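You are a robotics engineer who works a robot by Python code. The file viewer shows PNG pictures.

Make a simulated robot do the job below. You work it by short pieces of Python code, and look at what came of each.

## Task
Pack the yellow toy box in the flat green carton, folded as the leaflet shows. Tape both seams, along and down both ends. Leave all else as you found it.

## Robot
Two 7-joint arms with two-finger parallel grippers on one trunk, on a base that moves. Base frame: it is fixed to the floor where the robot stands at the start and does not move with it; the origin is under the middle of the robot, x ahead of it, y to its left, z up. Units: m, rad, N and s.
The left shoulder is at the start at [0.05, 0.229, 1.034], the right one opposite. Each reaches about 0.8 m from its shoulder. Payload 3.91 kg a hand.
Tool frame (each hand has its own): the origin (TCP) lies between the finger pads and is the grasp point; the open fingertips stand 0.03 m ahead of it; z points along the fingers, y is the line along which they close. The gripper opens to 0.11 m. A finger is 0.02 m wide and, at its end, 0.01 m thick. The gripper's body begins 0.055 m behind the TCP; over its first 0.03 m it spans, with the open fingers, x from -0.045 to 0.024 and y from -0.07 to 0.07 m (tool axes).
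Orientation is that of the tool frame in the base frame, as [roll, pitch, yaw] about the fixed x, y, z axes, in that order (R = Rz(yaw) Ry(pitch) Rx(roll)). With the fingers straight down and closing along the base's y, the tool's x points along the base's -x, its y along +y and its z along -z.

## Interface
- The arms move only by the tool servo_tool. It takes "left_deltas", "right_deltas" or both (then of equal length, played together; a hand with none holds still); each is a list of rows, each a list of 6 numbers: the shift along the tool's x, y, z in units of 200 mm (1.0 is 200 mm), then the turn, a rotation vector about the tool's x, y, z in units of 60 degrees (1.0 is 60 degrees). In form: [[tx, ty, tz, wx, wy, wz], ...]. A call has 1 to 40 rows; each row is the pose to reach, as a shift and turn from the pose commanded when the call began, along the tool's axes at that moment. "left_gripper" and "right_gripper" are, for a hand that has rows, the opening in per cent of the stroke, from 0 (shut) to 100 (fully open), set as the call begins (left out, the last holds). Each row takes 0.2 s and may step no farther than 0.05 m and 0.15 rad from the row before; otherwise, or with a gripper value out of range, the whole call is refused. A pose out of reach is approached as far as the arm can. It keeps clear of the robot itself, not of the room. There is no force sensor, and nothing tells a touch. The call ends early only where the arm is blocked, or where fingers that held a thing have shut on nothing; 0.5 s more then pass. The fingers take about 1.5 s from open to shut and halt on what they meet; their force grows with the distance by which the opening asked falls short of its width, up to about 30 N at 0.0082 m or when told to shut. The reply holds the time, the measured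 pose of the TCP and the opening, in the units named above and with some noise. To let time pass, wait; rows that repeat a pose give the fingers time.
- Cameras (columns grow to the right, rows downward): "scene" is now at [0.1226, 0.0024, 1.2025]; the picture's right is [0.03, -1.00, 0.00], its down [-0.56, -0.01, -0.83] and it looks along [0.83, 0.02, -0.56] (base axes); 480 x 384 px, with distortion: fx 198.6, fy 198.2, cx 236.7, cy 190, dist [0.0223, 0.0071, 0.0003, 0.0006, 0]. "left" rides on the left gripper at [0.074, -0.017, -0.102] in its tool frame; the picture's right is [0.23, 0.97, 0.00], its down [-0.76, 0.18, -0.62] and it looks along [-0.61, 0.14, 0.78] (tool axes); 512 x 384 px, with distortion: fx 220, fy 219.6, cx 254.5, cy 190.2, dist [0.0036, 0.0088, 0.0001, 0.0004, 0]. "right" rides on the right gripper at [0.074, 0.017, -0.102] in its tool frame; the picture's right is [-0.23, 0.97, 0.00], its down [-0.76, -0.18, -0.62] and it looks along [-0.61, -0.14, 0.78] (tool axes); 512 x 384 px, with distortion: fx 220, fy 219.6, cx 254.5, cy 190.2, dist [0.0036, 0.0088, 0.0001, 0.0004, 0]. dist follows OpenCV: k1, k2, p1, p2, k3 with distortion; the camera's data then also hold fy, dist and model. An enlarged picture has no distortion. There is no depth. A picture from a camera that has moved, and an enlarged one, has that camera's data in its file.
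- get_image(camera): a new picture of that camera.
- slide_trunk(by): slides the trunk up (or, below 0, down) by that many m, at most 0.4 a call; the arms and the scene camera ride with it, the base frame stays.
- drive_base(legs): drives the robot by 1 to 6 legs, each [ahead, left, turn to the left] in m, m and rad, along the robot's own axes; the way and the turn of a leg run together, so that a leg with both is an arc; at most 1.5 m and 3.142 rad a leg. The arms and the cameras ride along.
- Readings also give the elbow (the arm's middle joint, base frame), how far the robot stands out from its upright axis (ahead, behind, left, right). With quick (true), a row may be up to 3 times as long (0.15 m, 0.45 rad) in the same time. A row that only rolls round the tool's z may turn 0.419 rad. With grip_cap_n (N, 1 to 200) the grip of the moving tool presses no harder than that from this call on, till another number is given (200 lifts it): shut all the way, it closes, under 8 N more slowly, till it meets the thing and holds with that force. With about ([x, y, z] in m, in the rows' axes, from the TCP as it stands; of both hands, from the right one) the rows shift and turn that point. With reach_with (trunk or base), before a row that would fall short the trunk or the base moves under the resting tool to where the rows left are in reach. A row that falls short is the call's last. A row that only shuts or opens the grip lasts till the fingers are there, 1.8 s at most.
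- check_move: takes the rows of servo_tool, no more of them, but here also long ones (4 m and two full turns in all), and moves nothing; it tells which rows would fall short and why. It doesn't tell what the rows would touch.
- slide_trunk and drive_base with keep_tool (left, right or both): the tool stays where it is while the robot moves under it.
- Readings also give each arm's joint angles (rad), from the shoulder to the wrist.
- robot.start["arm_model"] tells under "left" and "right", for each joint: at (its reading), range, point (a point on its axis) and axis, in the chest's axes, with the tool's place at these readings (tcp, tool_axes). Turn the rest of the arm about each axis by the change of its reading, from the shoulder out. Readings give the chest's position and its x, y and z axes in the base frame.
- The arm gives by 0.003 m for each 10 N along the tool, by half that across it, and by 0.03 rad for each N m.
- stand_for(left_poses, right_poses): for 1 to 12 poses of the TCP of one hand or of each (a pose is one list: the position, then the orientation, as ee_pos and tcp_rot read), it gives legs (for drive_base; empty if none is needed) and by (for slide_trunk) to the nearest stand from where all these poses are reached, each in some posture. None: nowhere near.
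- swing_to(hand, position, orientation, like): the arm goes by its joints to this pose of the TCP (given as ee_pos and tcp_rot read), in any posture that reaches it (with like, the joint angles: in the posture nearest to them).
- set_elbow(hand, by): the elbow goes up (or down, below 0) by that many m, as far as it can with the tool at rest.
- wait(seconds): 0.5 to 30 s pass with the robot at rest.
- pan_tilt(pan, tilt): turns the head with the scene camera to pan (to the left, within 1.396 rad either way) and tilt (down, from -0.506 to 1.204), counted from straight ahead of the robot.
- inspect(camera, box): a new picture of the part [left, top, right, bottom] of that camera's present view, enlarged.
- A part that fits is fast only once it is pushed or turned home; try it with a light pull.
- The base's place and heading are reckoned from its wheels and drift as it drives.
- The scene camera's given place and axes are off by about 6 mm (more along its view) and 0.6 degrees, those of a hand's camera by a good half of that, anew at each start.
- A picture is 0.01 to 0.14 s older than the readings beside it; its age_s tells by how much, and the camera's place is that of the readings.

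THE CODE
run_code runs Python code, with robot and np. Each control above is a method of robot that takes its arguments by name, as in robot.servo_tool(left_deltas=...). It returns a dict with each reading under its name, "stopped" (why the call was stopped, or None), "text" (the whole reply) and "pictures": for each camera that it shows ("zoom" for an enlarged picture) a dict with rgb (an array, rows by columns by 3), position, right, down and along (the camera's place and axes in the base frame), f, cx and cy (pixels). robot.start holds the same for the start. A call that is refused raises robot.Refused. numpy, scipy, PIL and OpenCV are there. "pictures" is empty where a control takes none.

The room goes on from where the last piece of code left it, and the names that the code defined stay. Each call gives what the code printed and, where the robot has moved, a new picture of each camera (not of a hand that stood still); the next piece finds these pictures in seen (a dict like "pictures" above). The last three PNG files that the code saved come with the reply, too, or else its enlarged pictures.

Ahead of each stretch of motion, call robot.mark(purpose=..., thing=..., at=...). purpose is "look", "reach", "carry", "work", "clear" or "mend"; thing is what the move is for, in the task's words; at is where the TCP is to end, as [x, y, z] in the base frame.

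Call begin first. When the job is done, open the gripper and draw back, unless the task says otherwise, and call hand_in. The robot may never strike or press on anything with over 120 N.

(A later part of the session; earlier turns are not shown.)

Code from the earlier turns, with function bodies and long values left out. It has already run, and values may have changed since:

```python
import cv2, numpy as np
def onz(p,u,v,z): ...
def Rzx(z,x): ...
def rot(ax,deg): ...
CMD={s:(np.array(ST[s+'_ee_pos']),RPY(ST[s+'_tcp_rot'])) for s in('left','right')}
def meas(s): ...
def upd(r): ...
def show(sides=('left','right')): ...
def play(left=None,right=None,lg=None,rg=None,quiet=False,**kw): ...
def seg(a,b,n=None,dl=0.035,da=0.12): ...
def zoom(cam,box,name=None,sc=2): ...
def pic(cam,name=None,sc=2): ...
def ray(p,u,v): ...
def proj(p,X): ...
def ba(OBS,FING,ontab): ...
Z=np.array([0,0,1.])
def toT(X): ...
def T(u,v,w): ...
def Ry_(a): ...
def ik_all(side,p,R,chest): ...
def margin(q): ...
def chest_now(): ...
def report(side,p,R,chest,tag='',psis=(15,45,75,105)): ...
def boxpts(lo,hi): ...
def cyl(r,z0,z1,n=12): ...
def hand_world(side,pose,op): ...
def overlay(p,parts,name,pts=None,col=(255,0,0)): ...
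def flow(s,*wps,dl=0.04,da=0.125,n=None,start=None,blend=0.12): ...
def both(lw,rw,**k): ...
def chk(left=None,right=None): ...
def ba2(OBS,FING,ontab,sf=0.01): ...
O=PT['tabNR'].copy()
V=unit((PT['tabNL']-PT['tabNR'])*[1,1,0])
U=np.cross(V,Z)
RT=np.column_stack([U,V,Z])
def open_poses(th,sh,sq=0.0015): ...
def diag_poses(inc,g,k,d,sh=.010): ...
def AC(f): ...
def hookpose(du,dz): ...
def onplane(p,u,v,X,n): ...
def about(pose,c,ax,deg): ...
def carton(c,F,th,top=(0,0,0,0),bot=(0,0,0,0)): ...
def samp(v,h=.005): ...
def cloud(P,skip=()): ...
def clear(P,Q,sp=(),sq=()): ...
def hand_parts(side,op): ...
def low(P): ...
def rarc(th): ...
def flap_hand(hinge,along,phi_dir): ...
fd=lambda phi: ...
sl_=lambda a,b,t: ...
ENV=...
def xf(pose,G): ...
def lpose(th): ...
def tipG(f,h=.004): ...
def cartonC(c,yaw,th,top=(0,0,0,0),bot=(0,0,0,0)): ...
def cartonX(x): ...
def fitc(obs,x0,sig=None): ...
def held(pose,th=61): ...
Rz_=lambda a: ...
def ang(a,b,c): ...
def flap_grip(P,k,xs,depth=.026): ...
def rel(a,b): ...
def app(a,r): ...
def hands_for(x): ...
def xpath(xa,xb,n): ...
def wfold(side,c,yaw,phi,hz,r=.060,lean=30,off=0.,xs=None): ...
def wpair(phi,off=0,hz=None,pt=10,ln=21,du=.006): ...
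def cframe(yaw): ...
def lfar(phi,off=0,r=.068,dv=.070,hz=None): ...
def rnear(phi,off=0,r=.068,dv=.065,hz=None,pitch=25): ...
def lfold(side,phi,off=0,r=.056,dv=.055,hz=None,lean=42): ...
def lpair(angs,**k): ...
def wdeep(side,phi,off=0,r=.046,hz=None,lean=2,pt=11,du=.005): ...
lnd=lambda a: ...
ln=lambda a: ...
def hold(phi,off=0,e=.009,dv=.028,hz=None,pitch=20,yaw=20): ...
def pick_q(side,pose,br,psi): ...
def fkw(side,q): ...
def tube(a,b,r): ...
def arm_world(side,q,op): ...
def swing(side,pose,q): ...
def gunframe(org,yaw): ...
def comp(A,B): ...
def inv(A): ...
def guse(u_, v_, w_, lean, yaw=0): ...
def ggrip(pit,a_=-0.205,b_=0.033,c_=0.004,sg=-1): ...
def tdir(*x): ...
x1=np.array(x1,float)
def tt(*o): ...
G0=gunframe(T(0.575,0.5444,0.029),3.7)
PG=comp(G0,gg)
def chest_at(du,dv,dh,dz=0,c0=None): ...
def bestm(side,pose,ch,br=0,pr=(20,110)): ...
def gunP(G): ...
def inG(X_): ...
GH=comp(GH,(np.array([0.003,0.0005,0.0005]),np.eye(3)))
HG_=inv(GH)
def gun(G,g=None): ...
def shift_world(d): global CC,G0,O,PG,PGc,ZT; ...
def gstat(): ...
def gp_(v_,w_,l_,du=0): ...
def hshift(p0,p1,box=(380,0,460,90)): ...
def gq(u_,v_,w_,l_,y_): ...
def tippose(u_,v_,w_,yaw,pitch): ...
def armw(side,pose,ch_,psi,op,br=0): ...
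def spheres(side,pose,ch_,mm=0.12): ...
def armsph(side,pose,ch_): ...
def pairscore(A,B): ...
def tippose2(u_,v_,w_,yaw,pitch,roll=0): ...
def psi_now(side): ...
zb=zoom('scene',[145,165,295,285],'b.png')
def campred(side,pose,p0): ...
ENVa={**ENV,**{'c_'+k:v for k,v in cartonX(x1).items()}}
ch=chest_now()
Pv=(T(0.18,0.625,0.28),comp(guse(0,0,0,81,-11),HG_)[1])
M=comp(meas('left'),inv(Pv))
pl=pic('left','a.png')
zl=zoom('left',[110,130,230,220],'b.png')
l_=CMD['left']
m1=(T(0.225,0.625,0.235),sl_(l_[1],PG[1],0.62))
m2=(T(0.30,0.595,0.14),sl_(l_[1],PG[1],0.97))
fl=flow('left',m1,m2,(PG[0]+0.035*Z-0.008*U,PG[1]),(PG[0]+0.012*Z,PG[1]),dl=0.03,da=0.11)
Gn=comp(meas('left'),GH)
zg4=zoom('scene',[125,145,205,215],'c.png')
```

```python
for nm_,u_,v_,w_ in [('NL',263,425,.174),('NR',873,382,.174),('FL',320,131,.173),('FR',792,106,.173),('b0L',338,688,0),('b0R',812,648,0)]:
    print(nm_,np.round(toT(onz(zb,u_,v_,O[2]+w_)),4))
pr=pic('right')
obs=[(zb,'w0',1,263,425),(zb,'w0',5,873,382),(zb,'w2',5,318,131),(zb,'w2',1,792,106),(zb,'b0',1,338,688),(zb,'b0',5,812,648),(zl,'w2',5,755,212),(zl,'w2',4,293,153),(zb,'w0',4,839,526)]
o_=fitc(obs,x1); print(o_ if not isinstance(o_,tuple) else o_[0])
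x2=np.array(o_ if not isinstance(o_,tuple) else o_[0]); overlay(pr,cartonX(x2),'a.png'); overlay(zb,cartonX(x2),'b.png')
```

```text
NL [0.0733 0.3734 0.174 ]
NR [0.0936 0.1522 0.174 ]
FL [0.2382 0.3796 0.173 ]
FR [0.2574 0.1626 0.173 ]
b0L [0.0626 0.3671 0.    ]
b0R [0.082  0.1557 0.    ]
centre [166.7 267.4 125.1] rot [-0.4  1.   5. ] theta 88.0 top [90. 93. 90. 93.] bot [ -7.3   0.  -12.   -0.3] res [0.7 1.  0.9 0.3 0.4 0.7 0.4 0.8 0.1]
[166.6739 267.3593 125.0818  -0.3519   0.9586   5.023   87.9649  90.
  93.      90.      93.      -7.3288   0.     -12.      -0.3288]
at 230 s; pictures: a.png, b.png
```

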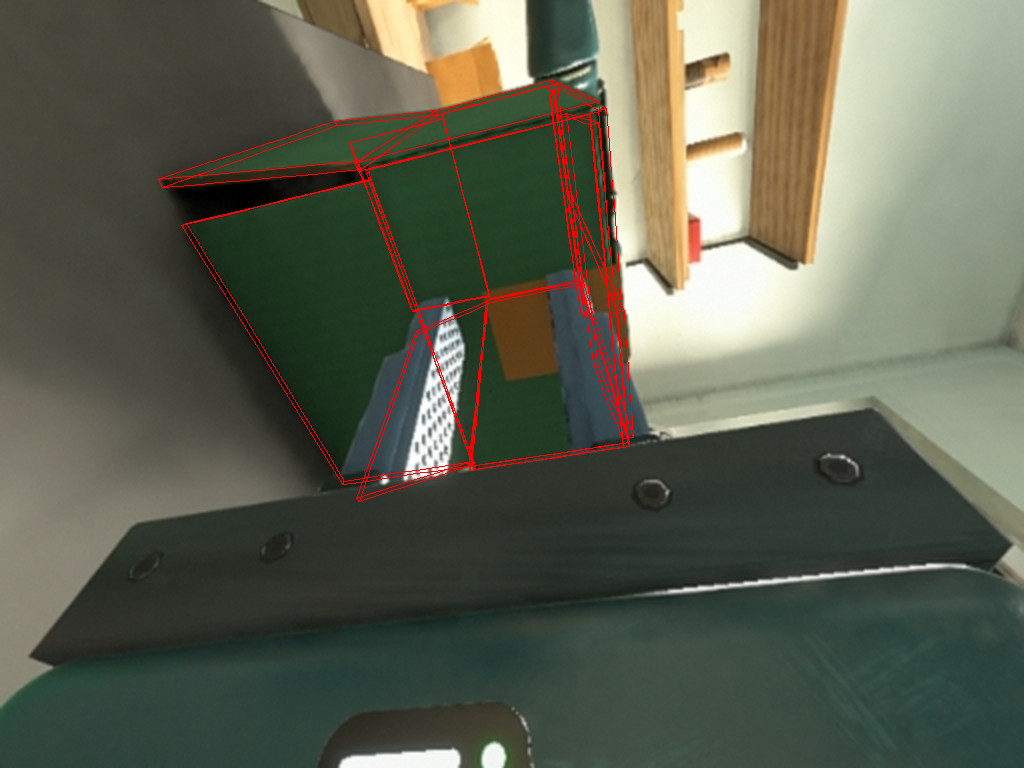

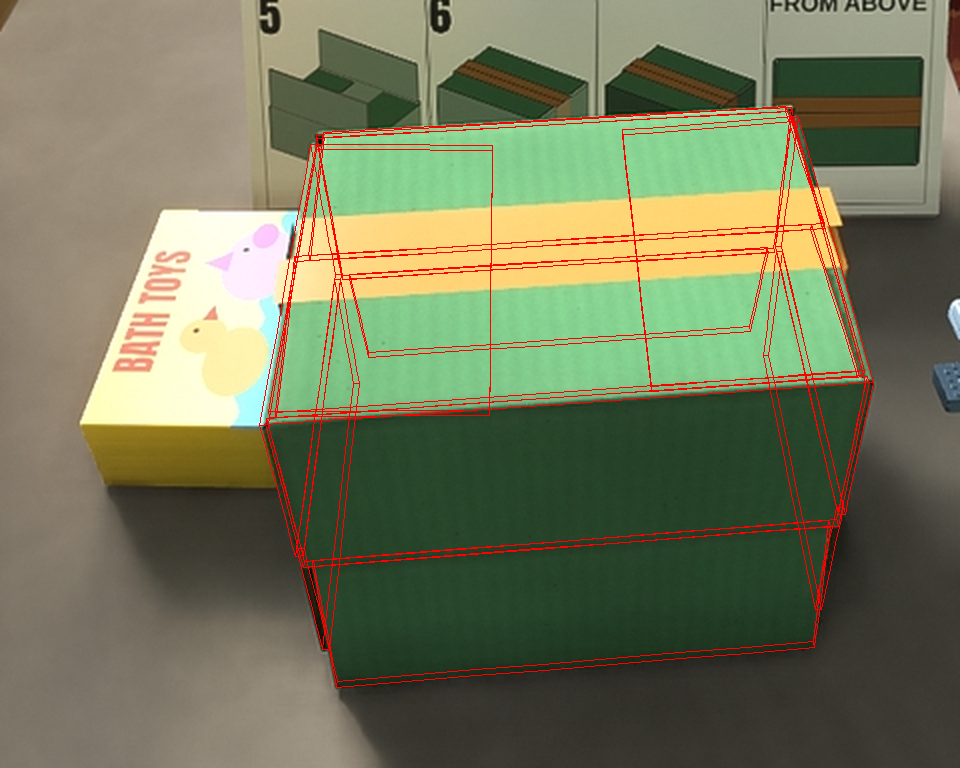

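```python
HALF=0.1135
def sq(A,yaw,ang,press=0.006,pitch=0):
    Rz_=rot(Z,yaw); N_=Rz_@V; F_=Rz_@U; out={}
    for s_,sg in(('left',1),('right',-1)):
        x_=rot(N_,ang)@(-F_); P_=(A+sg*N_*(HALF+0.03-press),Rzx(-sg*N_,x_))
        if pitch: P_=about(P_,A+sg*N_*(HALF-press)+0.02*Z,F_,sg*pitch)
        out[s_]=P_
    return out
A0_=T(0.1667,0.2674,0.104)-0.028*(rot(Z,3)@U)
print(np.round(RT.T@sq(A0_,3,90)['left'][1][:,0],2), np.round(RT.T@sq(A0_,3,180,pitch=12)['left'][1][:,2],2))
ch=chest_now()
for A_,y_,a_,p_ in [(A0_,3,0,0),(T(0.14,0.26,0.19),2,50,0),(T(0.16,0.25,0.19),1,110,0),(T(0.19,0.24,0.12),0,180,0),(T(0.19,0.24,0.07),0,180,12)]:
    for s_,P_ in sq(A_,y_,a_,pitch=p_).items(): report(s_,P_[0],P_[1],ch,str(a_))
```

```text
[-0. -0.  1.] [ 0.05 -0.98 -0.21]
0 left br 0 ..++++++#######################+++............+++##+++....... [ 1.3  1.9 -1.5  0. ] | [ 1.3  2.3 -1.3 -0.2] | [ 1.3  2.9 -1.1 -0.4] | [ 1.3 -2.8 -1.1 -0.8]
0 left br 1 ...........................+++++++#################+++....... [ 1.3 -1.2  1.5 -3.1] | [ 1.3 -0.8  1.3  3. ] | [ 1.3 -0.3  1.1  2.7] | [1.3 0.3 1.1 2.3]
0 right br 0 ....+++++++####################++++............++++#+++...... [ 1.2  1.9 -1.6 -0. ] | [ 1.2  2.3 -1.4 -0.2] | [ 1.2  2.8 -1.2 -0.4] | [ 1.2 -2.9 -1.2 -0.7]
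0 right br 1 ...........................+++++++##################+++...... [ 1.2 -1.3  1.6  3.1] | [ 1.2 -0.8  1.4  3. ] | [ 1.2 -0.3  1.2  2.7] | [1.2 0.2 1.2 2.4]
50 left br 0 ...++++++######################++++...........+++#+++........ [ 1.5  1.9 -1.5  1.2] | [ 1.5  2.3 -1.2  1. ] | [ 1.5  2.9 -1.   0.6] | [ 1.5 -2.8 -1.   0.2]
50 left br 1 ...++++++################################+++++............... [ 1.5 -1.2  1.5 -2. ] | [ 1.5 -0.8  1.2 -2.2] | [ 1.5 -0.3  1.  -2.5] | [ 1.5  0.3  1.  -2.9]
50 right br 0 ....++++++#####################++++...........++++++++....... [ 1.4  1.9 -1.6  1.1] | [ 1.4  2.3 -1.3  0.9] | [ 1.4  2.8 -1.1  0.6] | [ 1.4 -2.9 -1.1  0.2]
50 right br 1 ....++++++################################+++++.............. [ 1.4 -1.2  1.6 -2. ] | [ 1.4 -0.8  1.3 -2.2] | [ 1.4 -0.3  1.1 -2.5] | [ 1.4  0.3  1.1 -2.9]
110 left br 0 ...++++++######################++++...........++++#+++....... [ 1.4  1.9 -1.5  2.2] | [ 1.4  2.3 -1.2  2. ] | [ 1.4  2.8 -1.1  1.7] | [ 1.4 -2.8 -1.1  1.3]
110 left br 1 ...++++++##########################################+++....... [ 1.4 -1.3  1.5 -1. ] | [ 1.4 -0.8  1.2 -1.1] | [ 1.4 -0.3  1.1 -1.5] | [ 1.4  0.3  1.1 -1.9]
110 right br 0 ....++++++#####################++++...........++++#+++....... [ 1.3  1.9 -1.6  2.1] | [ 1.3  2.3 -1.3  2. ] | [ 1.3  2.9 -1.1  1.7] | [ 1.3 -2.9 -1.1  1.3]
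110 right br 1 ....++++++#########################################+++....... [ 1.3 -1.2  1.6 -1. ] | [ 1.3 -0.8  1.3 -1.2] | [ 1.3 -0.3  1.1 -1.5] | [ 1.3  0.3  1.1 -1.8]
180 left br 0 ...........................++++++++............+++###+++..... [ 1.   1.9 -1.6  3.1] | [ 1.   2.3 -1.4  3. ] | [ 1.   2.9 -1.2  2.8] | [ 1.  -2.9 -1.2  2.5]
180 left br 1 ++++++++#############################################+++..... [ 1.  -1.3  1.6 -0. ] | [ 1.  -0.8  1.4 -0.2] | [ 1.  -0.3  1.2 -0.4] | [ 1.   0.3  1.2 -0.7]
180 right br 0 ..........................++++++++.............+++##++++..... [ 1.   1.9 -1.6  3.1] | [ 1.   2.4 -1.4  3. ] | [ 1.   2.9 -1.3  2.7] | [ 1.  -2.9 -1.3  2.5]
180 right br 1 ..++++++++##########################################++++..... [ 1.  -1.2  1.6 -0. ] | [ 1.  -0.8  1.4 -0.2] | [ 1.  -0.3  1.3 -0.4] | [ 1.   0.3  1.3 -0.7]
180 left br 0 ..............................++++++++............++++++..... [ 1.   1.7 -1.6  3.1] | [ 1.   2.1 -1.3  3. ] | [ 1.   2.7 -1.2  2.8] | [ 1.  -3.1 -1.1  2.6]
180 left br 1 ++++++++#############################################+++..... [ 1.  -1.5  1.6 -0. ] | [ 1.  -1.   1.3 -0.1] | [ 1.  -0.5  1.2 -0.3] | [ 1.   0.1  1.1 -0.6]
180 right br 0 ............................++++++++++............++++++..... [ 1.   1.7 -1.6  3.1] | [ 1.   2.2 -1.4  3. ] | [ 1.   2.7 -1.2  2.8] | [ 1.  -3.1 -1.2  2.5]
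180 right br 1 .+++++++++##########################################++++..... [ 1.  -1.4  1.6 -0.1] | [ 1.  -1.   1.4 -0.2] | [ 1.  -0.5  1.2 -0.3] | [ 1.   0.1  1.2 -0.6]
at 230 s; pictures: none, as the robot has not moved
```

```python
play(left=[(PG[0]+0.006*Z,PG[1]),(PG[0]+0.002*Z,PG[1]),(PG[0]+0.0005*Z,PG[1])])
robot.mark(purpose='clear',thing='tape gun',at=list(map(float,PG[0]+0.08*Z)))
play(left=[CMD['left']],lg=42)
A0_=T(0.1667,0.2674,0.104)-0.036*(rot(Z,3)@U); ANG0=-12
S0=sq(A0_,3,ANG0,press=-0.02)
l_=CMD['left']
wl=[(l_[0]-0.03*l_[1][:,2]+0.035*Z,l_[1]),(T(0.27,0.545,0.155),sl_(l_[1],S0['left'][1],0.3)),(T(0.15,0.48,0.135),sl_(l_[1],S0['left'][1],0.85)),S0['left']]
B_=both(wl,[S0['right']]); print(len(B_['left']),chk(**B_))
CB={'c_'+k:v for k,v in cartonX(x2).items()}; ENVa={**ENV,**CB,**{'g_'+k:v for k,v in gun(G0).items()}}
print([clear(hand_world('left',p_,0.046),ENVa) for p_ in B_['left'][1::2]], clear(hand_world('left',sq(A0_,3,ANG0)['left'],0.022),ENV))
def turn(t):
    e=lambda a,b:(lambda x:x*x*(3-2*x))(np.clip((t-a)/(b-a),0,1))
    a0=toT(A0_); ang=180*(0.5*e(0.08,0.9)+0.5*np.clip((t-0.08)/0.82,0,1))
    w_=a0[2]+(0.195-a0[2])*e(0,0.28)+(0.085-0.195)*e(0.66,1)
    return T(a0[0]+(0.200-a0[0])*e(0.25,0.95),a0[1]+(0.235-a0[1])*e(0.1,0.8),w_),3-3*e(0.1,0.9)+2*e(0.1,0.9),ang
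TP=[turn(t_) for t_ in np.linspace(0,1,39)[1:]]
chk(right=[S0['right']]+[sq(A_,y_,ANG0+a_)['right'] for A_,y_,a_ in TP])
P0_=sq(A0_,3,ANG0)['left']
for A_,y_,a_ in TP[1::4]+[TP[-1]]:
    S_=sq(A_,y_,ANG0+a_); M=comp(S_['left'],inv(P0_)); C_={k:M[0]+v@M[1].T for k,v in CB.items()}
    print(round(a_),np.round(toT(A_),3),clear(C_,ENV),clear(hand_world('left',S_['left'],.022),{**ENV,**gun(G0)}))
```

```text
left p [0.7971 0.1542 0.8769] err mm [-0.9 -0.7  0.1] rot err [ 0.  -0.4 -0. ] open 0.0219 q [0.869, 0.045, 0.202, 0.719, -0.045, -0.951, -0.138] elb [0.3984, 0.0512, 1.0476]
t 230.4 chest [0.1324, -0.2345, 1.2323] base [0.134, -0.232, 0.124] stopped None
left p [0.7978 0.1548 0.8768] err mm [-0.2 -0.1  0. ] rot err [ 0.   0.3 -0. ] open 0.0459 q [0.878, 0.049, 0.202, 0.7, -0.047, -0.951, -0.136] elb [0.4018, 0.0497, 1.0494]
t 231.2 chest [0.1322, -0.2347, 1.2323] base [0.134, -0.232, 0.124] stopped None
every row is in reach
16 True
['19 f+tip/g_handle', '43 f+tip/g_handle', '>60', '>60', '49 f+tip/toy', '45 f+tip/toy', '39 f+/toy', '10 rail/toy'] 9 rail/toy
every row is in reach
0 [0.131 0.266 0.112] 7 c_b2/table 15 rail/toy
11 [0.131 0.265 0.158] 19 c_b3/toy 55 rail/toy
32 [0.131 0.261 0.194] 25 c_b3/toy >60
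57 [0.136 0.255 0.195] 23 c_b2/table >60
86 [0.147 0.249 0.195] 50 c_b2/table >60
114 [0.162 0.242 0.195] 48 c_w3/toy >60
141 [0.178 0.237 0.193] >60 >60
163 [0.191 0.235 0.159] 58 c_t2/table 48 house/toy
179 [0.199 0.235 0.11 ] 38 c_t0/table 1 house/toy
180 [0.2   0.235 0.085] 13 c_t0/table 0 house/toy
180 [0.2   0.235 0.085] 13 c_t0/table 0 house/toy
at 231 s; pictures: scene, left
```

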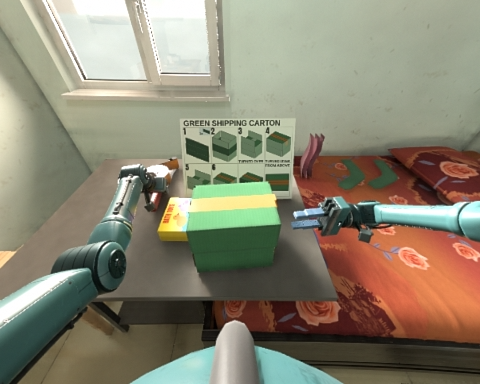

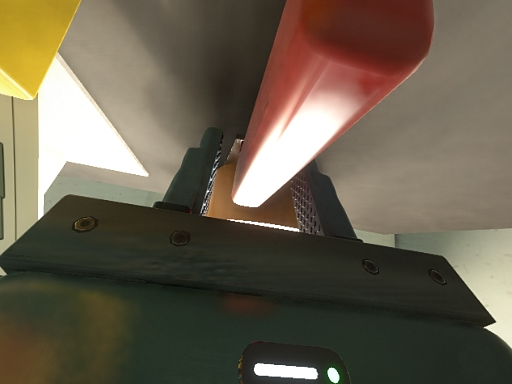

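```python
def sq(A,yaw,ang,press=0.006,pitch=0):
    Rz_=rot(Z,yaw); N_=Rz_@V; F_=Rz_@U; out={}
    for s_,sg in(('left',1),('right',-1)):
        x_=rot(N_,ang)@(-F_); P_=(A+sg*N_*(HALF+0.03-press),Rzx(-sg*N_,x_))
        if pitch and s_=='left': P_=about(P_,A+sg*N_*(HALF-press+0.002)+0.014*Z,F_,sg*pitch)
        out[s_]=P_
    return out
A0_=T(0.1667,0.2674,0.104)-0.034*(rot(Z,3)@U)
def turn(t):
    e=lambda a,b:(lambda x:x*x*(3-2*x))(np.clip((t-a)/(b-a),0,1))
    a0=toT(A0_); ang=180*(0.4*e(0.08,0.88)+0.6*np.clip((t-0.08)/0.80,0,1))
    w_=a0[2]+(0.195-a0[2])*e(0,0.28)+(0.092-0.195)*e(0.66,1)
    return T(a0[0]+(0.180-a0[0])*e(0.25,0.95),a0[1]+(0.235-a0[1])*e(0.1,0.8),w_),3+5*e(0.1,0.9),ang,22*e(0.75,1)
TP=[turn(t_) for t_ in np.linspace(0,1,39)[1:]]
P0_=sq(A0_,3,ANG0)['right']
for A_,y_,a_,p_ in TP[-9::2]+[(T(0.18,0.235,0.07),8,180,22)]:
    S_=sq(A_,y_,ANG0+a_,pitch=p_); M=comp(S_['right'],inv(P0_)); C_={k:M[0]+v@M[1].T for k,v in CB.items()}
    print(round(a_),np.round(toT(A_),3),clear(C_,ENV),clear(hand_world('left',S_['left'],.014),{**ENV,**gun(G0)}),clear(hand_world('right',S_['right'],.014),ENV))
S0=sq(A0_,3,ANG0,press=-0.015); wl[-1]=S0['left']
B_=both(wl,[S0['right']],dl=0.033)
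robot.mark(purpose='reach',thing='green carton',at=list(map(float,sq(A0_,3,ANG0)['left'][0])))
play(left=B_['left'][:4],right=B_['right'][:4],rg=13,quiet=True)
play(left=B_['left'][4:],right=B_['right'][4:],lg=13)
print(psi_now('left'),psi_now('right'))
chk(left=[sq(A_,y_,ANG0+a_,pitch=p_)['left'] for A_,y_,a_,p_ in TP],right=[sq(A_,y_,ANG0+a_,pitch=p_)['right'] for A_,y_,a_,p_ in TP])
zs=zoom('scene',[110,150,350,300],'c.png'); pl=pic('left'); overlay(pl,CB,'a.png')
```

```text
165 [0.174 0.235 0.162] >60 54 rail/toy >60
174 [0.177 0.235 0.138] 54 c_w3/toy 42 rail/toy >60
180 [0.179 0.235 0.116] 43 c_t0/table 31 rail/toy 55 rail/table
180 [0.18  0.235 0.099] 26 c_t0/table 25 rail/toy 38 house/table
180 [0.18  0.235 0.092] 20 c_t0/table 23 rail/toy 32 house/table
180 [0.18  0.235 0.07 ] 0 c_t2/table 2 rail/toy 10 house/table
left p [ 0.5658 -0.0151  0.9416] err mm [-1.7 -1.  -1.7] rot err [-0.1 -0.2  0.3] open 0.0137 q [0.325, 0.031, 0.37, 1.314, 1.503, -1.887, -0.15] elb [0.2663, 0.0328, 0.9452]
right p [ 0.6168 -0.3277  0.947 ] err mm [-4.7 -1.2  3.7] rot err [-0.2  0.2 -0.3] open 0.014 q [1.29, 0.75, -2.133, 1.203, -2.747, -1.257, -1.033] elb [0.4627, -0.6233, 1.1544]
t 235.9 chest [0.1322, -0.2346, 1.2325] base [0.134, -0.232, 0.124] stopped None
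(0, -15) (0, 114)
left hand would fall short: row 34, 35, 36, 37, 38 (row 34: joint 7 at its end (1 is at the shoulder); short by 0.001 m and 0.087 rad; another posture of the arm reaches the last pose; with reach_with the robot looks for a place from which the rows are in reach)
right hand would fall short: row 34, 35 (row 34: joint 5, 7 at its end (1 is at the shoulder); short by 0.002 m and 0.96 rad; another posture of the arm reaches the last pose; with reach_with the robot looks for a place from which the rows are in reach)
at 236 s; pictures: scene, right, left, c.png, a.png
```

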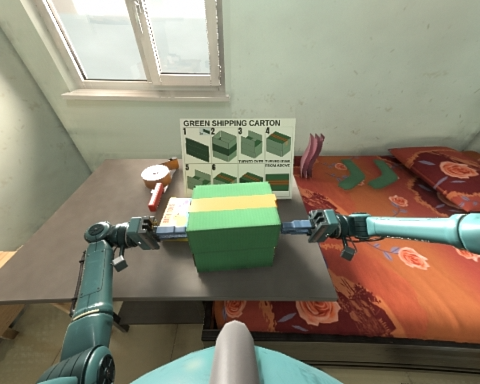

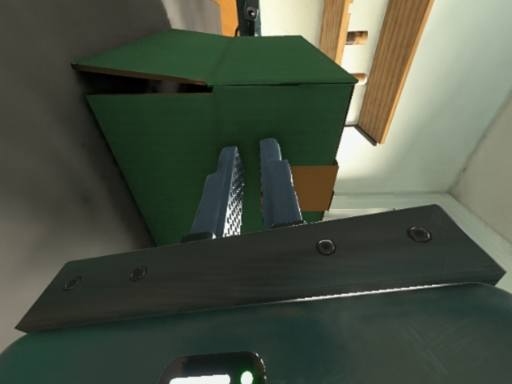

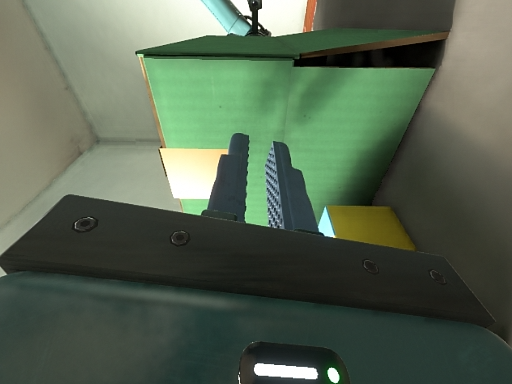

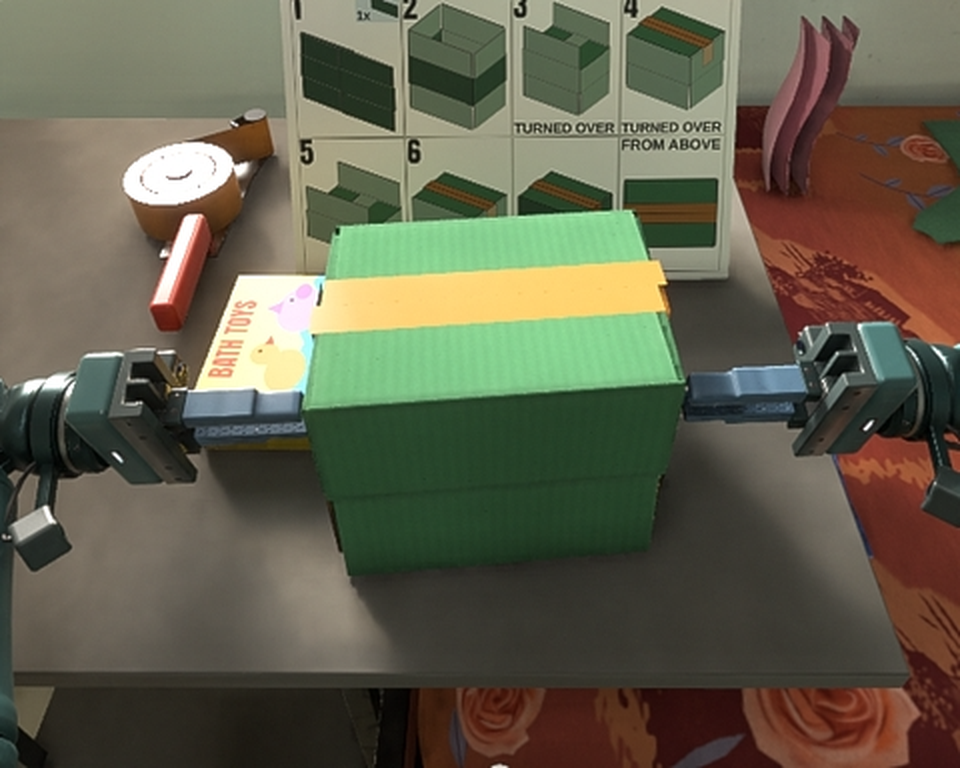

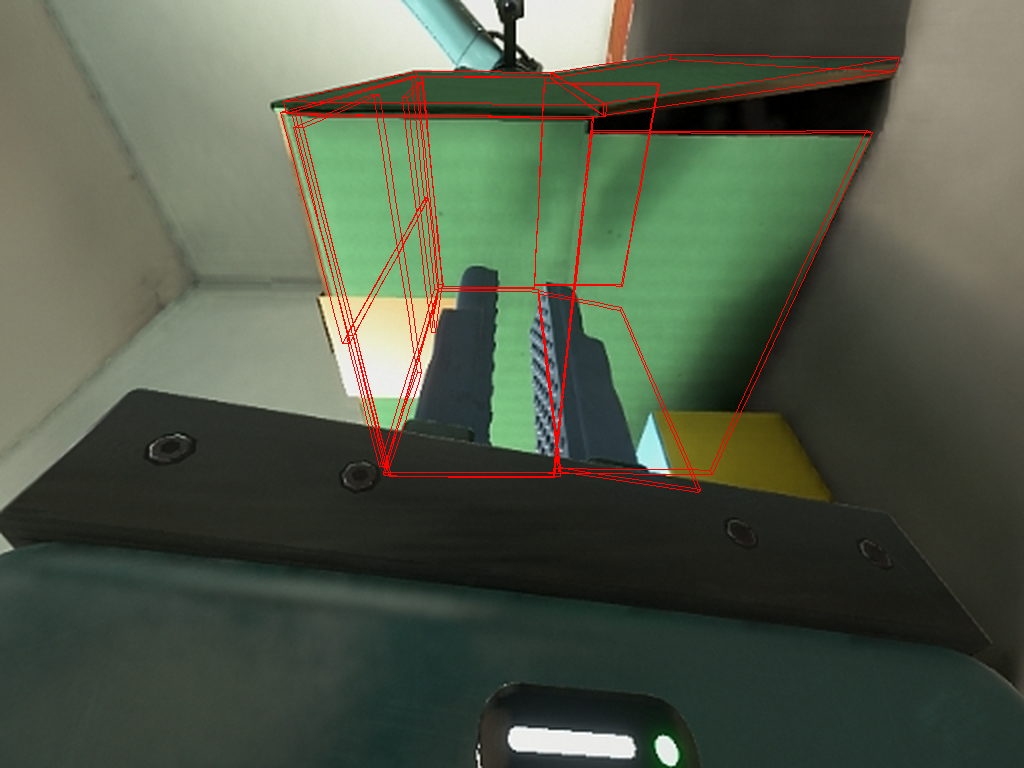

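```python
def turn(t):
    e=lambda a,b:(lambda x:x*x*(3-2*x))(np.clip((t-a)/(b-a),0,1))
    a0=toT(A0_); ang=180*(0.4*e(0.08,0.88)+0.6*np.clip((t-0.08)/0.80,0,1))
    w_=a0[2]+(0.195-a0[2])*e(0,0.28)+(0.092-0.195)*e(0.66,1)
    return T(a0[0]+(0.172-a0[0])*e(0.25,0.95),a0[1]+(0.235-a0[1])*e(0.1,0.8),w_),3+5*e(0.1,0.9),ang,26*e(0.72,1)
TP=[turn(t_) for t_ in np.linspace(0,1,39)[1:]]
ANG0=-26; ch=chest_now()
for A_,y_,a_,p_ in [(A0_,3,0,0),TP[-6],(T(0.172,0.235,0.07),8,180,26)]:
    S_=sq(A_,y_,ANG0+a_,pitch=p_)
    print(clear(hand_world('left',S_['left'],.014),{**ENV,**gun(G0)}),clear(hand_world('right',S_['right'],.014),ENV))
    for s_ in S_: report(s_,*S_[s_],ch,str(round(a_)))
chk(left=[sq(A_,y_,ANG0+a_,pitch=p_)['left'] for A_,y_,a_,p_ in TP],right=[sq(A_,y_,ANG0+a_,pitch=p_)['right'] for A_,y_,a_,p_ in TP])
```

```text
10 rail/toy 43 rail/table
0 left br 0 ..++++++#######################+++............+++##+++....... [ 1.3  1.9 -1.5 -0.4] | [ 1.3  2.3 -1.3 -0.6] | [ 1.3  2.9 -1.1 -0.9] | [ 1.3 -2.8 -1.1 -1.3]
0 left br 1 ..+++++++##########################################+++....... [ 1.3 -1.2  1.5  2.7] | [ 1.3 -0.8  1.3  2.5] | [ 1.3 -0.3  1.1  2.2] | [1.3 0.3 1.1 1.9]
0 right br 0 ....+++++++####################++++............++++#+++...... [ 1.2  1.9 -1.6 -0.5] | [ 1.2  2.3 -1.4 -0.6] | [ 1.2  2.8 -1.2 -0.9] | [ 1.2 -2.9 -1.2 -1.2]
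0 right br 1 ....+++++++#########################################+++...... [ 1.2 -1.3  1.6  2.7] | [ 1.2 -0.8  1.4  2.5] | [ 1.2 -0.3  1.2  2.3] | [1.2 0.2 1.2 1.9]
42 rail/toy >60
178 left br 0 .++++++++............+++++++++++#####++.........++++++....... [ 1.5  1.6 -1.4  3. ] | [ 1.5  2.  -1.1  2.9] | [ 1.5  2.5 -0.8  2.6] | [ 1.5 -3.  -0.7  2.1]
178 left br 1 .++++++###########################################++++....... [ 1.5 -1.6  1.4 -0.2] | [ 1.5 -1.2  1.1 -0.2] | [ 1.5 -0.6  0.8 -0.5] | [ 1.5  0.2  0.7 -1.1]
178 right br 0 ........+++++++++##############++++.............++++#+++..... [ 0.8  1.9 -1.8  2.6] | [ 0.8  2.3 -1.6  2.5] | [ 0.8  2.8 -1.5  2.3] | [ 0.8 -3.  -1.5  2.1]
178 right br 1 ........+++++++++####################################+++..... [ 0.8 -1.3  1.8 -0.6] | [ 0.8 -0.8  1.6 -0.7] | [ 0.8 -0.3  1.5 -0.9] | [ 0.8  0.2  1.5 -1.1]
10 rail/toy 9 rail/table
180 left br 0 +++++++++++...................+++++++####++........+++....... [ 1.5  1.4 -1.5  3. ] | [ 1.5  1.7 -1.1  3. ] | [ 1.5  2.2 -0.8  2.8] | [ 1.5  3.  -0.6  2.3]
180 left br 1 +++++++############################################+++....... [ 1.5 -1.8  1.5 -0.1] | [ 1.5 -1.4  1.1 -0.1] | [ 1.5 -0.9  0.8 -0.3] | [ 1.5 -0.1  0.6 -0.8]
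180 right br 0 ....+++++++++++++++++++++######++++.............++++##++++... [ 0.4  1.8 -1.8  2.3] | [ 0.4  2.3 -1.8  2.2] | [ 0.4  2.8 -1.7  2.2] | [ 0.4 -3.  -1.7  2.1]
180 right br 1 ....+++++++++++++++++++++#############################++++... [ 0.4 -1.3  1.8 -0.9] | [ 0.4 -0.8  1.8 -0.9] | [ 0.4 -0.3  1.7 -1. ] | [ 0.4  0.2  1.7 -1.1]
every row is in reach
at 236 s; pictures: scene
```

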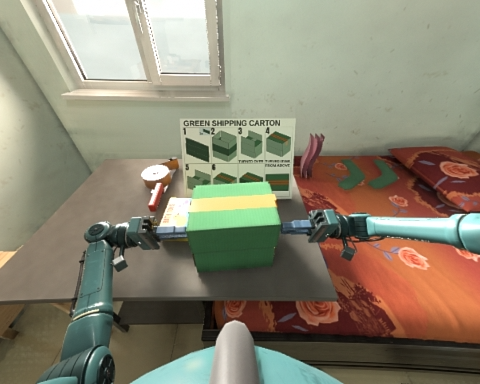

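```python
AN0=dict(left=-38,right=-24); HO=dict(left=np.array([0.001,0.001,0.0]),right=np.array([0.0045,0.001,-0.003]))
def sq(A,yaw,ang,press=0.006,pitch=0):
    Rz_=rot(Z,yaw); N_=Rz_@V; F_=Rz_@U; out={}
    for s_,sg in(('left',1),('right',-1)):
        x_=rot(N_,ang+AN0[s_])@(-F_); P_=(A+sg*N_*(HALF+0.03-press),Rzx(-sg*N_,x_))
        if pitch and s_=='left': P_=about(P_,A+sg*N_*(HALF-press+0.001)+0.015*Z,F_,sg*pitch)
        out[s_]=(P_[0]+HO[s_],P_[1])
    return out
def turn(t):
    e=lambda a,b:(lambda x:x*x*(3-2*x))(np.clip((t-a)/(b-a),0,1))
    a0=toT(A0_); ang=180*(0.4*e(0.08,0.88)+0.6*np.clip((t-0.08)/0.80,0,1))
    w_=a0[2]+(0.195-a0[2])*e(0,0.28)+(0.092-0.195)*e(0.66,1)
    return T(a0[0]+(0.168-a0[0])*e(0.25,0.95),a0[1]+(0.235-a0[1])*e(0.1,0.8),w_),3+3*e(0.1,0.9),ang,26*e(0.72,1)
TP=[turn(t_) for t_ in np.linspace(0,1,39)[1:]]
for A_,y_,a_,p_ in [(A0_,3,0,0),TP[-3],(T(0.168,0.235,0.07),6,180,28)]:
    S_=sq(A_,y_,a_,pitch=p_)
    print(clear(hand_world('left',S_['left'],.014),{**ENV,**gun(G0)}),clear(hand_world('right',S_['right'],.014),ENV))
r=robot.set_elbow(hand='left',by=0.12); upd(r); print(r['stopped'],psi_now('left')); show()
S1_=sq(A0_,3,0,press=-0.005)
fl=seg(CMD['left'],S1_['left'],4)+[sq(A0_,3,0,press=p_)['left'] for p_ in(0.0,0.003,0.006)]
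fr=seg(CMD['right'],S1_['right'],4)+[sq(A0_,3,0,press=p_)['right'] for p_ in(0.0,0.003,0.006)]
play(left=fl,right=fr)
def gap(): 
    a,b=meas('left'),meas('right'); return round(float(np.linalg.norm(a[0]+0.03*a[1][:,2]-b[0]-0.03*b[1][:,2])),4)
print(gap())
chk(left=[sq(A_,y_,min(a_,178),pitch=p_)['left'] for A_,y_,a_,p_ in TP],right=[sq(A_,y_,min(a_,178),pitch=p_)['right'] for A_,y_,a_,p_ in TP])
```

```text
11 rail/toy 40 house/table
29 rail/toy 34 rail/table
9 rail/toy 6 rail/table
None (0, 72)
left p [ 0.5663 -0.0154  0.9421] err mm [-1.2 -1.3 -1.2] rot err [ 0.2 -0.2  0.3] open 0.0137 q [0.658, 0.845, -1.101, 1.314, 2.831, -1.133, -0.639] elb [0.2666, 0.236, 1.067]
right p [ 0.6168 -0.3276  0.947 ] err mm [-4.7 -1.1  3.7] rot err [-0.2  0.2 -0.3] open 0.014 q [1.29, 0.749, -2.133, 1.203, -2.747, -1.257, -1.033] elb [0.4627, -0.6233, 1.1544]
t 238.2 chest [0.1322, -0.2347, 1.2326] base [0.134, -0.232, 0.124] stopped None
left p [ 0.5703 -0.0286  0.9418] err mm [-1.8  5.2 -1.5] rot err [ 0.3 -0.1  0.3] open 0.0137 q [0.447, 0.695, -0.689, 1.321, 2.471, -1.197, -0.883] elb [0.2516, 0.2019, 1.0131]
right p [ 0.6196 -0.3118  0.944 ] err mm [-2.8 -7.   3.7] rot err [-0.3 -0.1 -0.3] open 0.0141 q [1.258, 0.721, -2.077, 1.19, -2.772, -1.22, -1.225] elb [0.463, -0.614, 1.1467]
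t 240.0 chest [0.1321, -0.2347, 1.2326] base [0.134, -0.2321, 0.124] stopped None
0.2275
every row is in reach
at 240 s; pictures: scene, right, left
```

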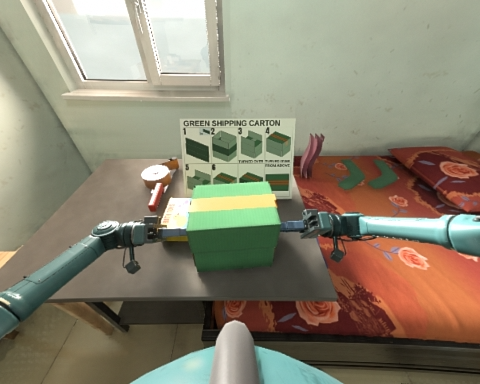

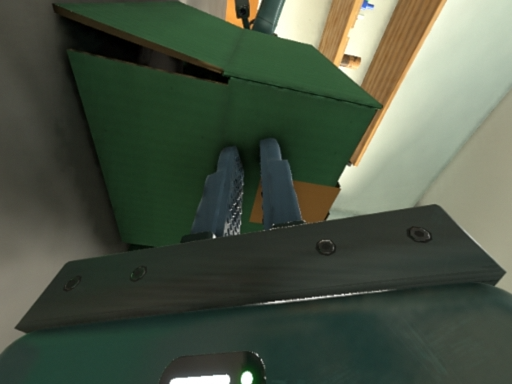

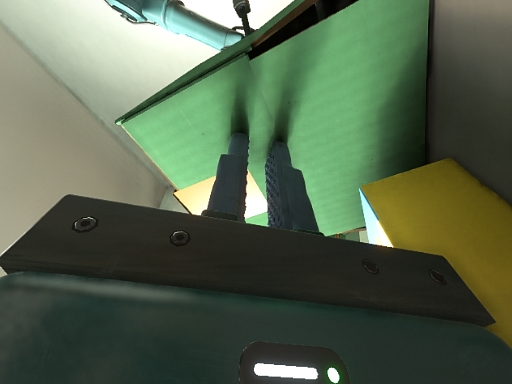

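```python
robot.mark(purpose='carry',thing='green carton (turn it over)',at=list(map(float,sq(T(0.168,0.235,0.07),6,180,pitch=26)['left'][0])))
def tplay(rows,**k): 
    S_=[sq(A_,y_,a_,pitch=p_) for A_,y_,a_,p_ in rows]; play(left=[s_['left'] for s_ in S_],right=[s_['right'] for s_ in S_],**k); print('gap',gap(),psi_now('left'),psi_now('right'))
tplay(TP[:5])
```

```text
left p [ 0.5698 -0.028   0.982 ] err mm [-2.3  6.  -2.7] rot err [ 0.5 -0.1  0.1] open 0.0137 q [0.475, 0.761, -0.688, 1.443, 2.494, -1.145, -0.656] elb [0.2472, 0.2176, 1.032]
right p [ 0.6205 -0.3111  0.9851] err mm [-2.  -6.1  3.4] rot err [-0.3  0.  -0.2] open 0.014 q [1.372, 0.784, -2.11, 1.318, -2.768, -1.173, -1.044] elb [0.4609, -0.6289, 1.1756]
t 241.6 chest [0.1324, -0.2346, 1.2326] base [0.134, -0.232, 0.124] stopped None
gap 0.2276 (0, 54) (0, 111)
at 242 s; pictures: scene, right, left
```

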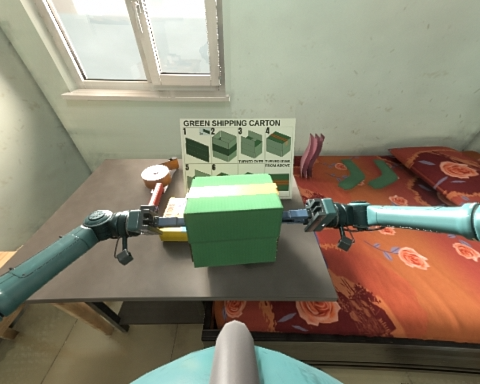

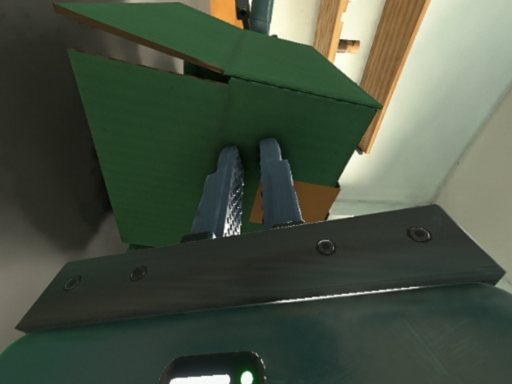

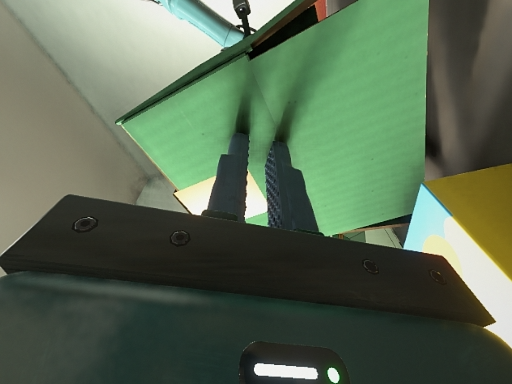

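```python
tplay(TP[5:29])
rows=TP[29:]+[(T(0.168,0.235,0.07),6,180,28)]
chk(left=[sq(A_,y_,a_,pitch=p_)['left'] for A_,y_,a_,p_ in rows],right=[sq(A_,y_,a_,pitch=p_)['right'] for A_,y_,a_,p_ in rows])
zs=zoom('scene',[150,130,330,280],'c.png')
```

```text
left p [ 0.5979 -0.0567  1.0106] err mm [-0.1  4.7 -1.9] rot err [-0.  -0.3 -0.1] open 0.0138 q [0.6, 0.756, -0.801, 1.492, 2.508, -0.991, 2.072] elb [0.2699, 0.2182, 1.0448]
right p [ 0.6589 -0.3374  1.0092] err mm [-2.5 -7.2  0.6] rot err [-0.3 -0.2 -0.2] open 0.0141 q [1.545, 0.644, -2.419, 1.107, -2.548, -1.424, 1.604] elb [0.4878, -0.5959, 1.2123]
t 246.8 chest [0.1324, -0.2346, 1.2325] base [0.134, -0.232, 0.124] stopped None
gap 0.2273 (0, 60) (0, 129)
every row is in reach
at 247 s; pictures: scene, right, left, c.png
```

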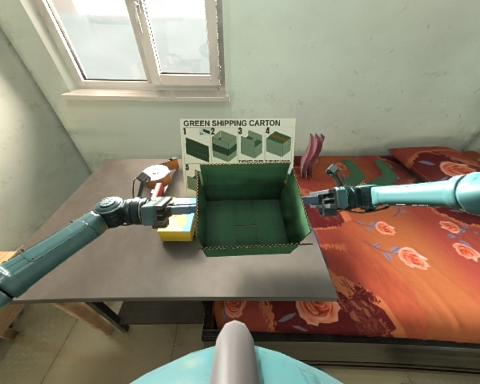

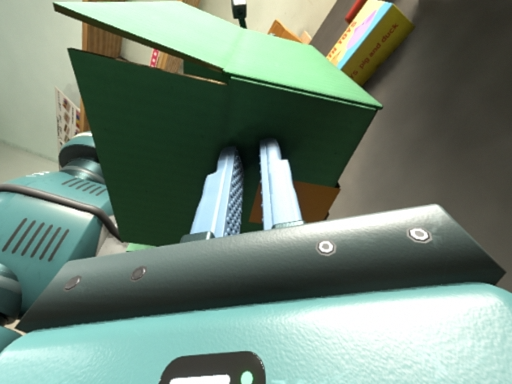

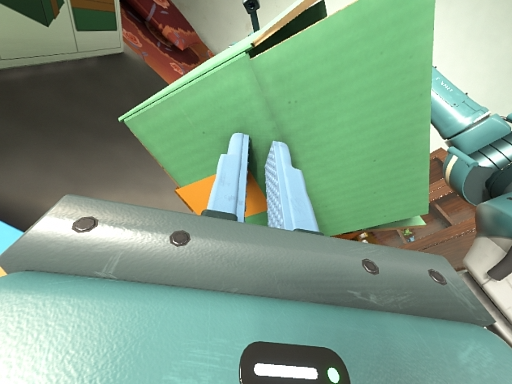

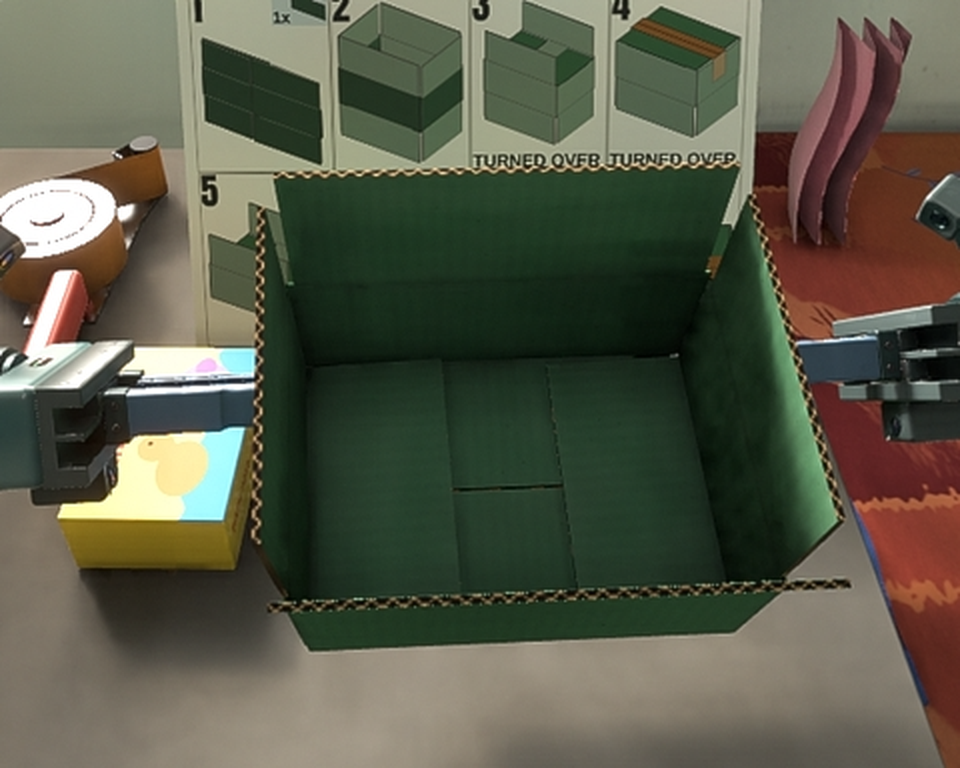

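```python
tplay(TP[29:])
zs=zoom('scene',[100,160,360,310],'c.png')
```

```text
left p [ 0.6024 -0.0522  0.9434] err mm [-0.5  5.7 -2.1] rot err [ 0.4 -0.2  0.4] open 0.013 q [0.822, 0.826, -1.129, 1.515, 2.196, -0.853, 2.662] elb [0.2931, 0.2364, 1.089]
right p [ 0.6659 -0.3352  0.9303] err mm [-2.2 -5.6  2. ] rot err [-0.4 -0.2 -0.4] open 0.0141 q [1.281, 0.492, -2.377, 0.744, -2.52, -1.56, 1.92] elb [0.4874, -0.5523, 1.1376]
t 249.0 chest [0.1322, -0.2329, 1.2322] base [0.134, -0.232, 0.124] stopped None
gap 0.2332 (0, 72) (0, 132)
at 249 s; pictures: scene, right, left, c.png
```

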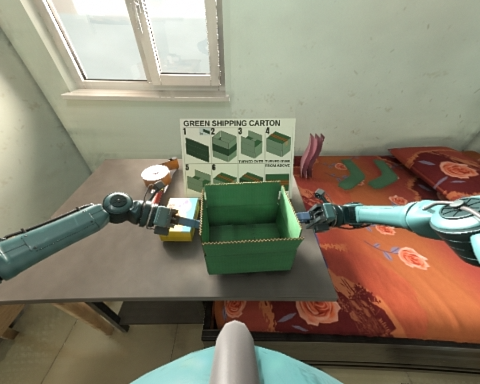

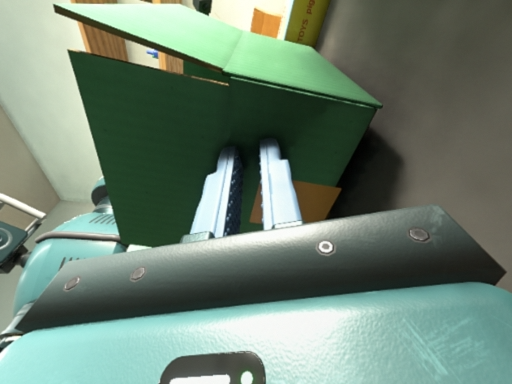

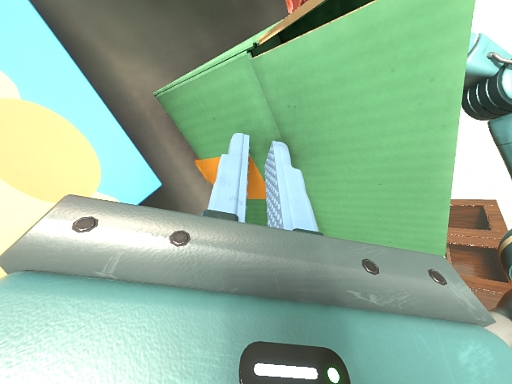

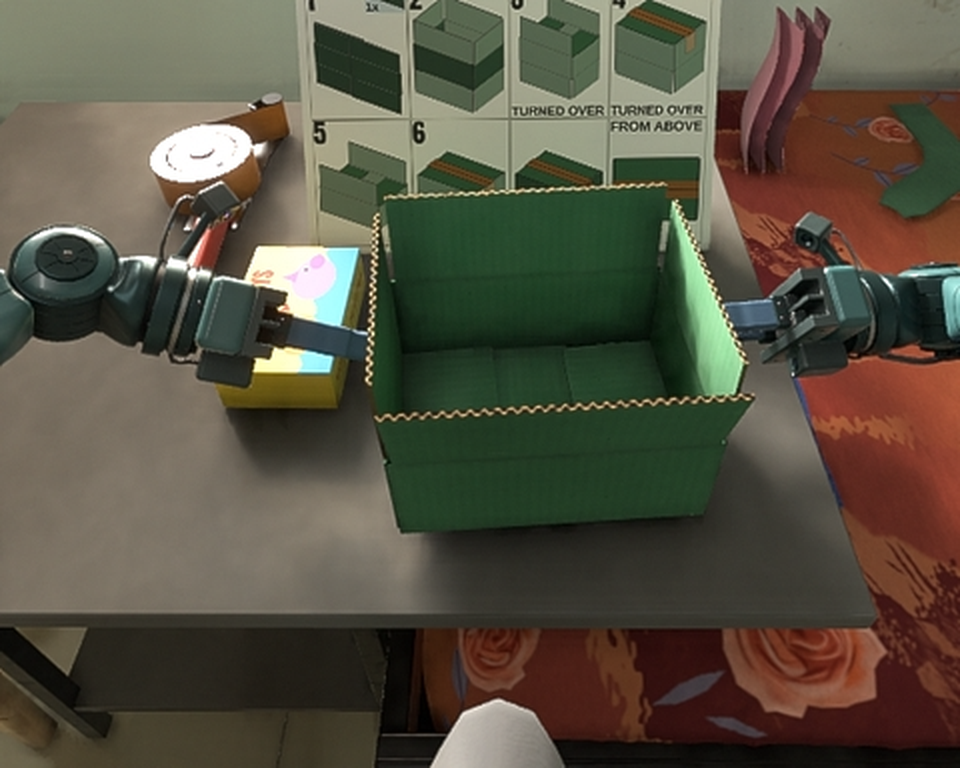

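```python
tplay([(T(0.168,0.235,w_),6,180,p_) for w_,p_ in((0.086,26.6),(0.079,27.3),(0.074,28),(0.072,28))])
robot.mark(purpose='clear',thing='green carton',at=list(map(float,sq(T(0.168,0.235,0.10),6,180,press=-0.04,pitch=32)['left'][0])))
S_=[sq(T(0.168,0.235,w_),6,180,press=p_,pitch=28) for w_,p_ in((0.072,0.002),(0.072,-0.004),(0.076,-0.014),(0.088,-0.028))]
play(left=[s_['left'] for s_ in S_],right=[s_['right'] for s_ in S_])
zs=zoom('scene',[150,165,320,295],'c.png'); pl=pic('left','a.png'); pr=pic('right','b.png')
```

```text
left p [ 0.6034 -0.054   0.9261] err mm [ 0.5  3.9 -0.6] rot err [-0.1 -0.4 -0. ] open 0.0136 q [0.817, 0.801, -1.143, 1.473, 2.175, -0.859, 2.644] elb [0.296, 0.2298, 1.081]
right p [ 0.6653 -0.3357  0.9116] err mm [-2.8 -6.1  3.3] rot err [-0.4 -0.3 -0.4] open 0.0141 q [1.206, 0.443, -2.365, 0.621, -2.51, -1.607, 1.925] elb [0.4859, -0.5393, 1.116]
t 250.3 chest [0.1319, -0.2332, 1.2322] base [0.134, -0.2321, 0.124] stopped None
gap 0.2319 (0, 72) (0, 132)
left p [ 0.5943 -0.0262  0.9404] err mm [-1.  -1.5 -2.3] rot err [ 0.1 -0.1 -0.1] open 0.0138 q [0.813, 0.874, -1.112, 1.506, 2.206, -0.908, 2.635] elb [0.2827, 0.2447, 1.0956]
right p [ 0.6697 -0.3661  0.9273] err mm [-6.  -3.3  3. ] rot err [-0.2 -0.  -0.3] open 0.014 q [1.234, 0.492, -2.374, 0.618, -2.52, -1.665, 1.951] elb [0.4896, -0.5561, 1.1248]
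t 251.5 chest [0.132, -0.2329, 1.2322] base [0.134, -0.232, 0.124] stopped None
at 252 s; pictures: scene, right, left, c.png, a.png, b.png
```

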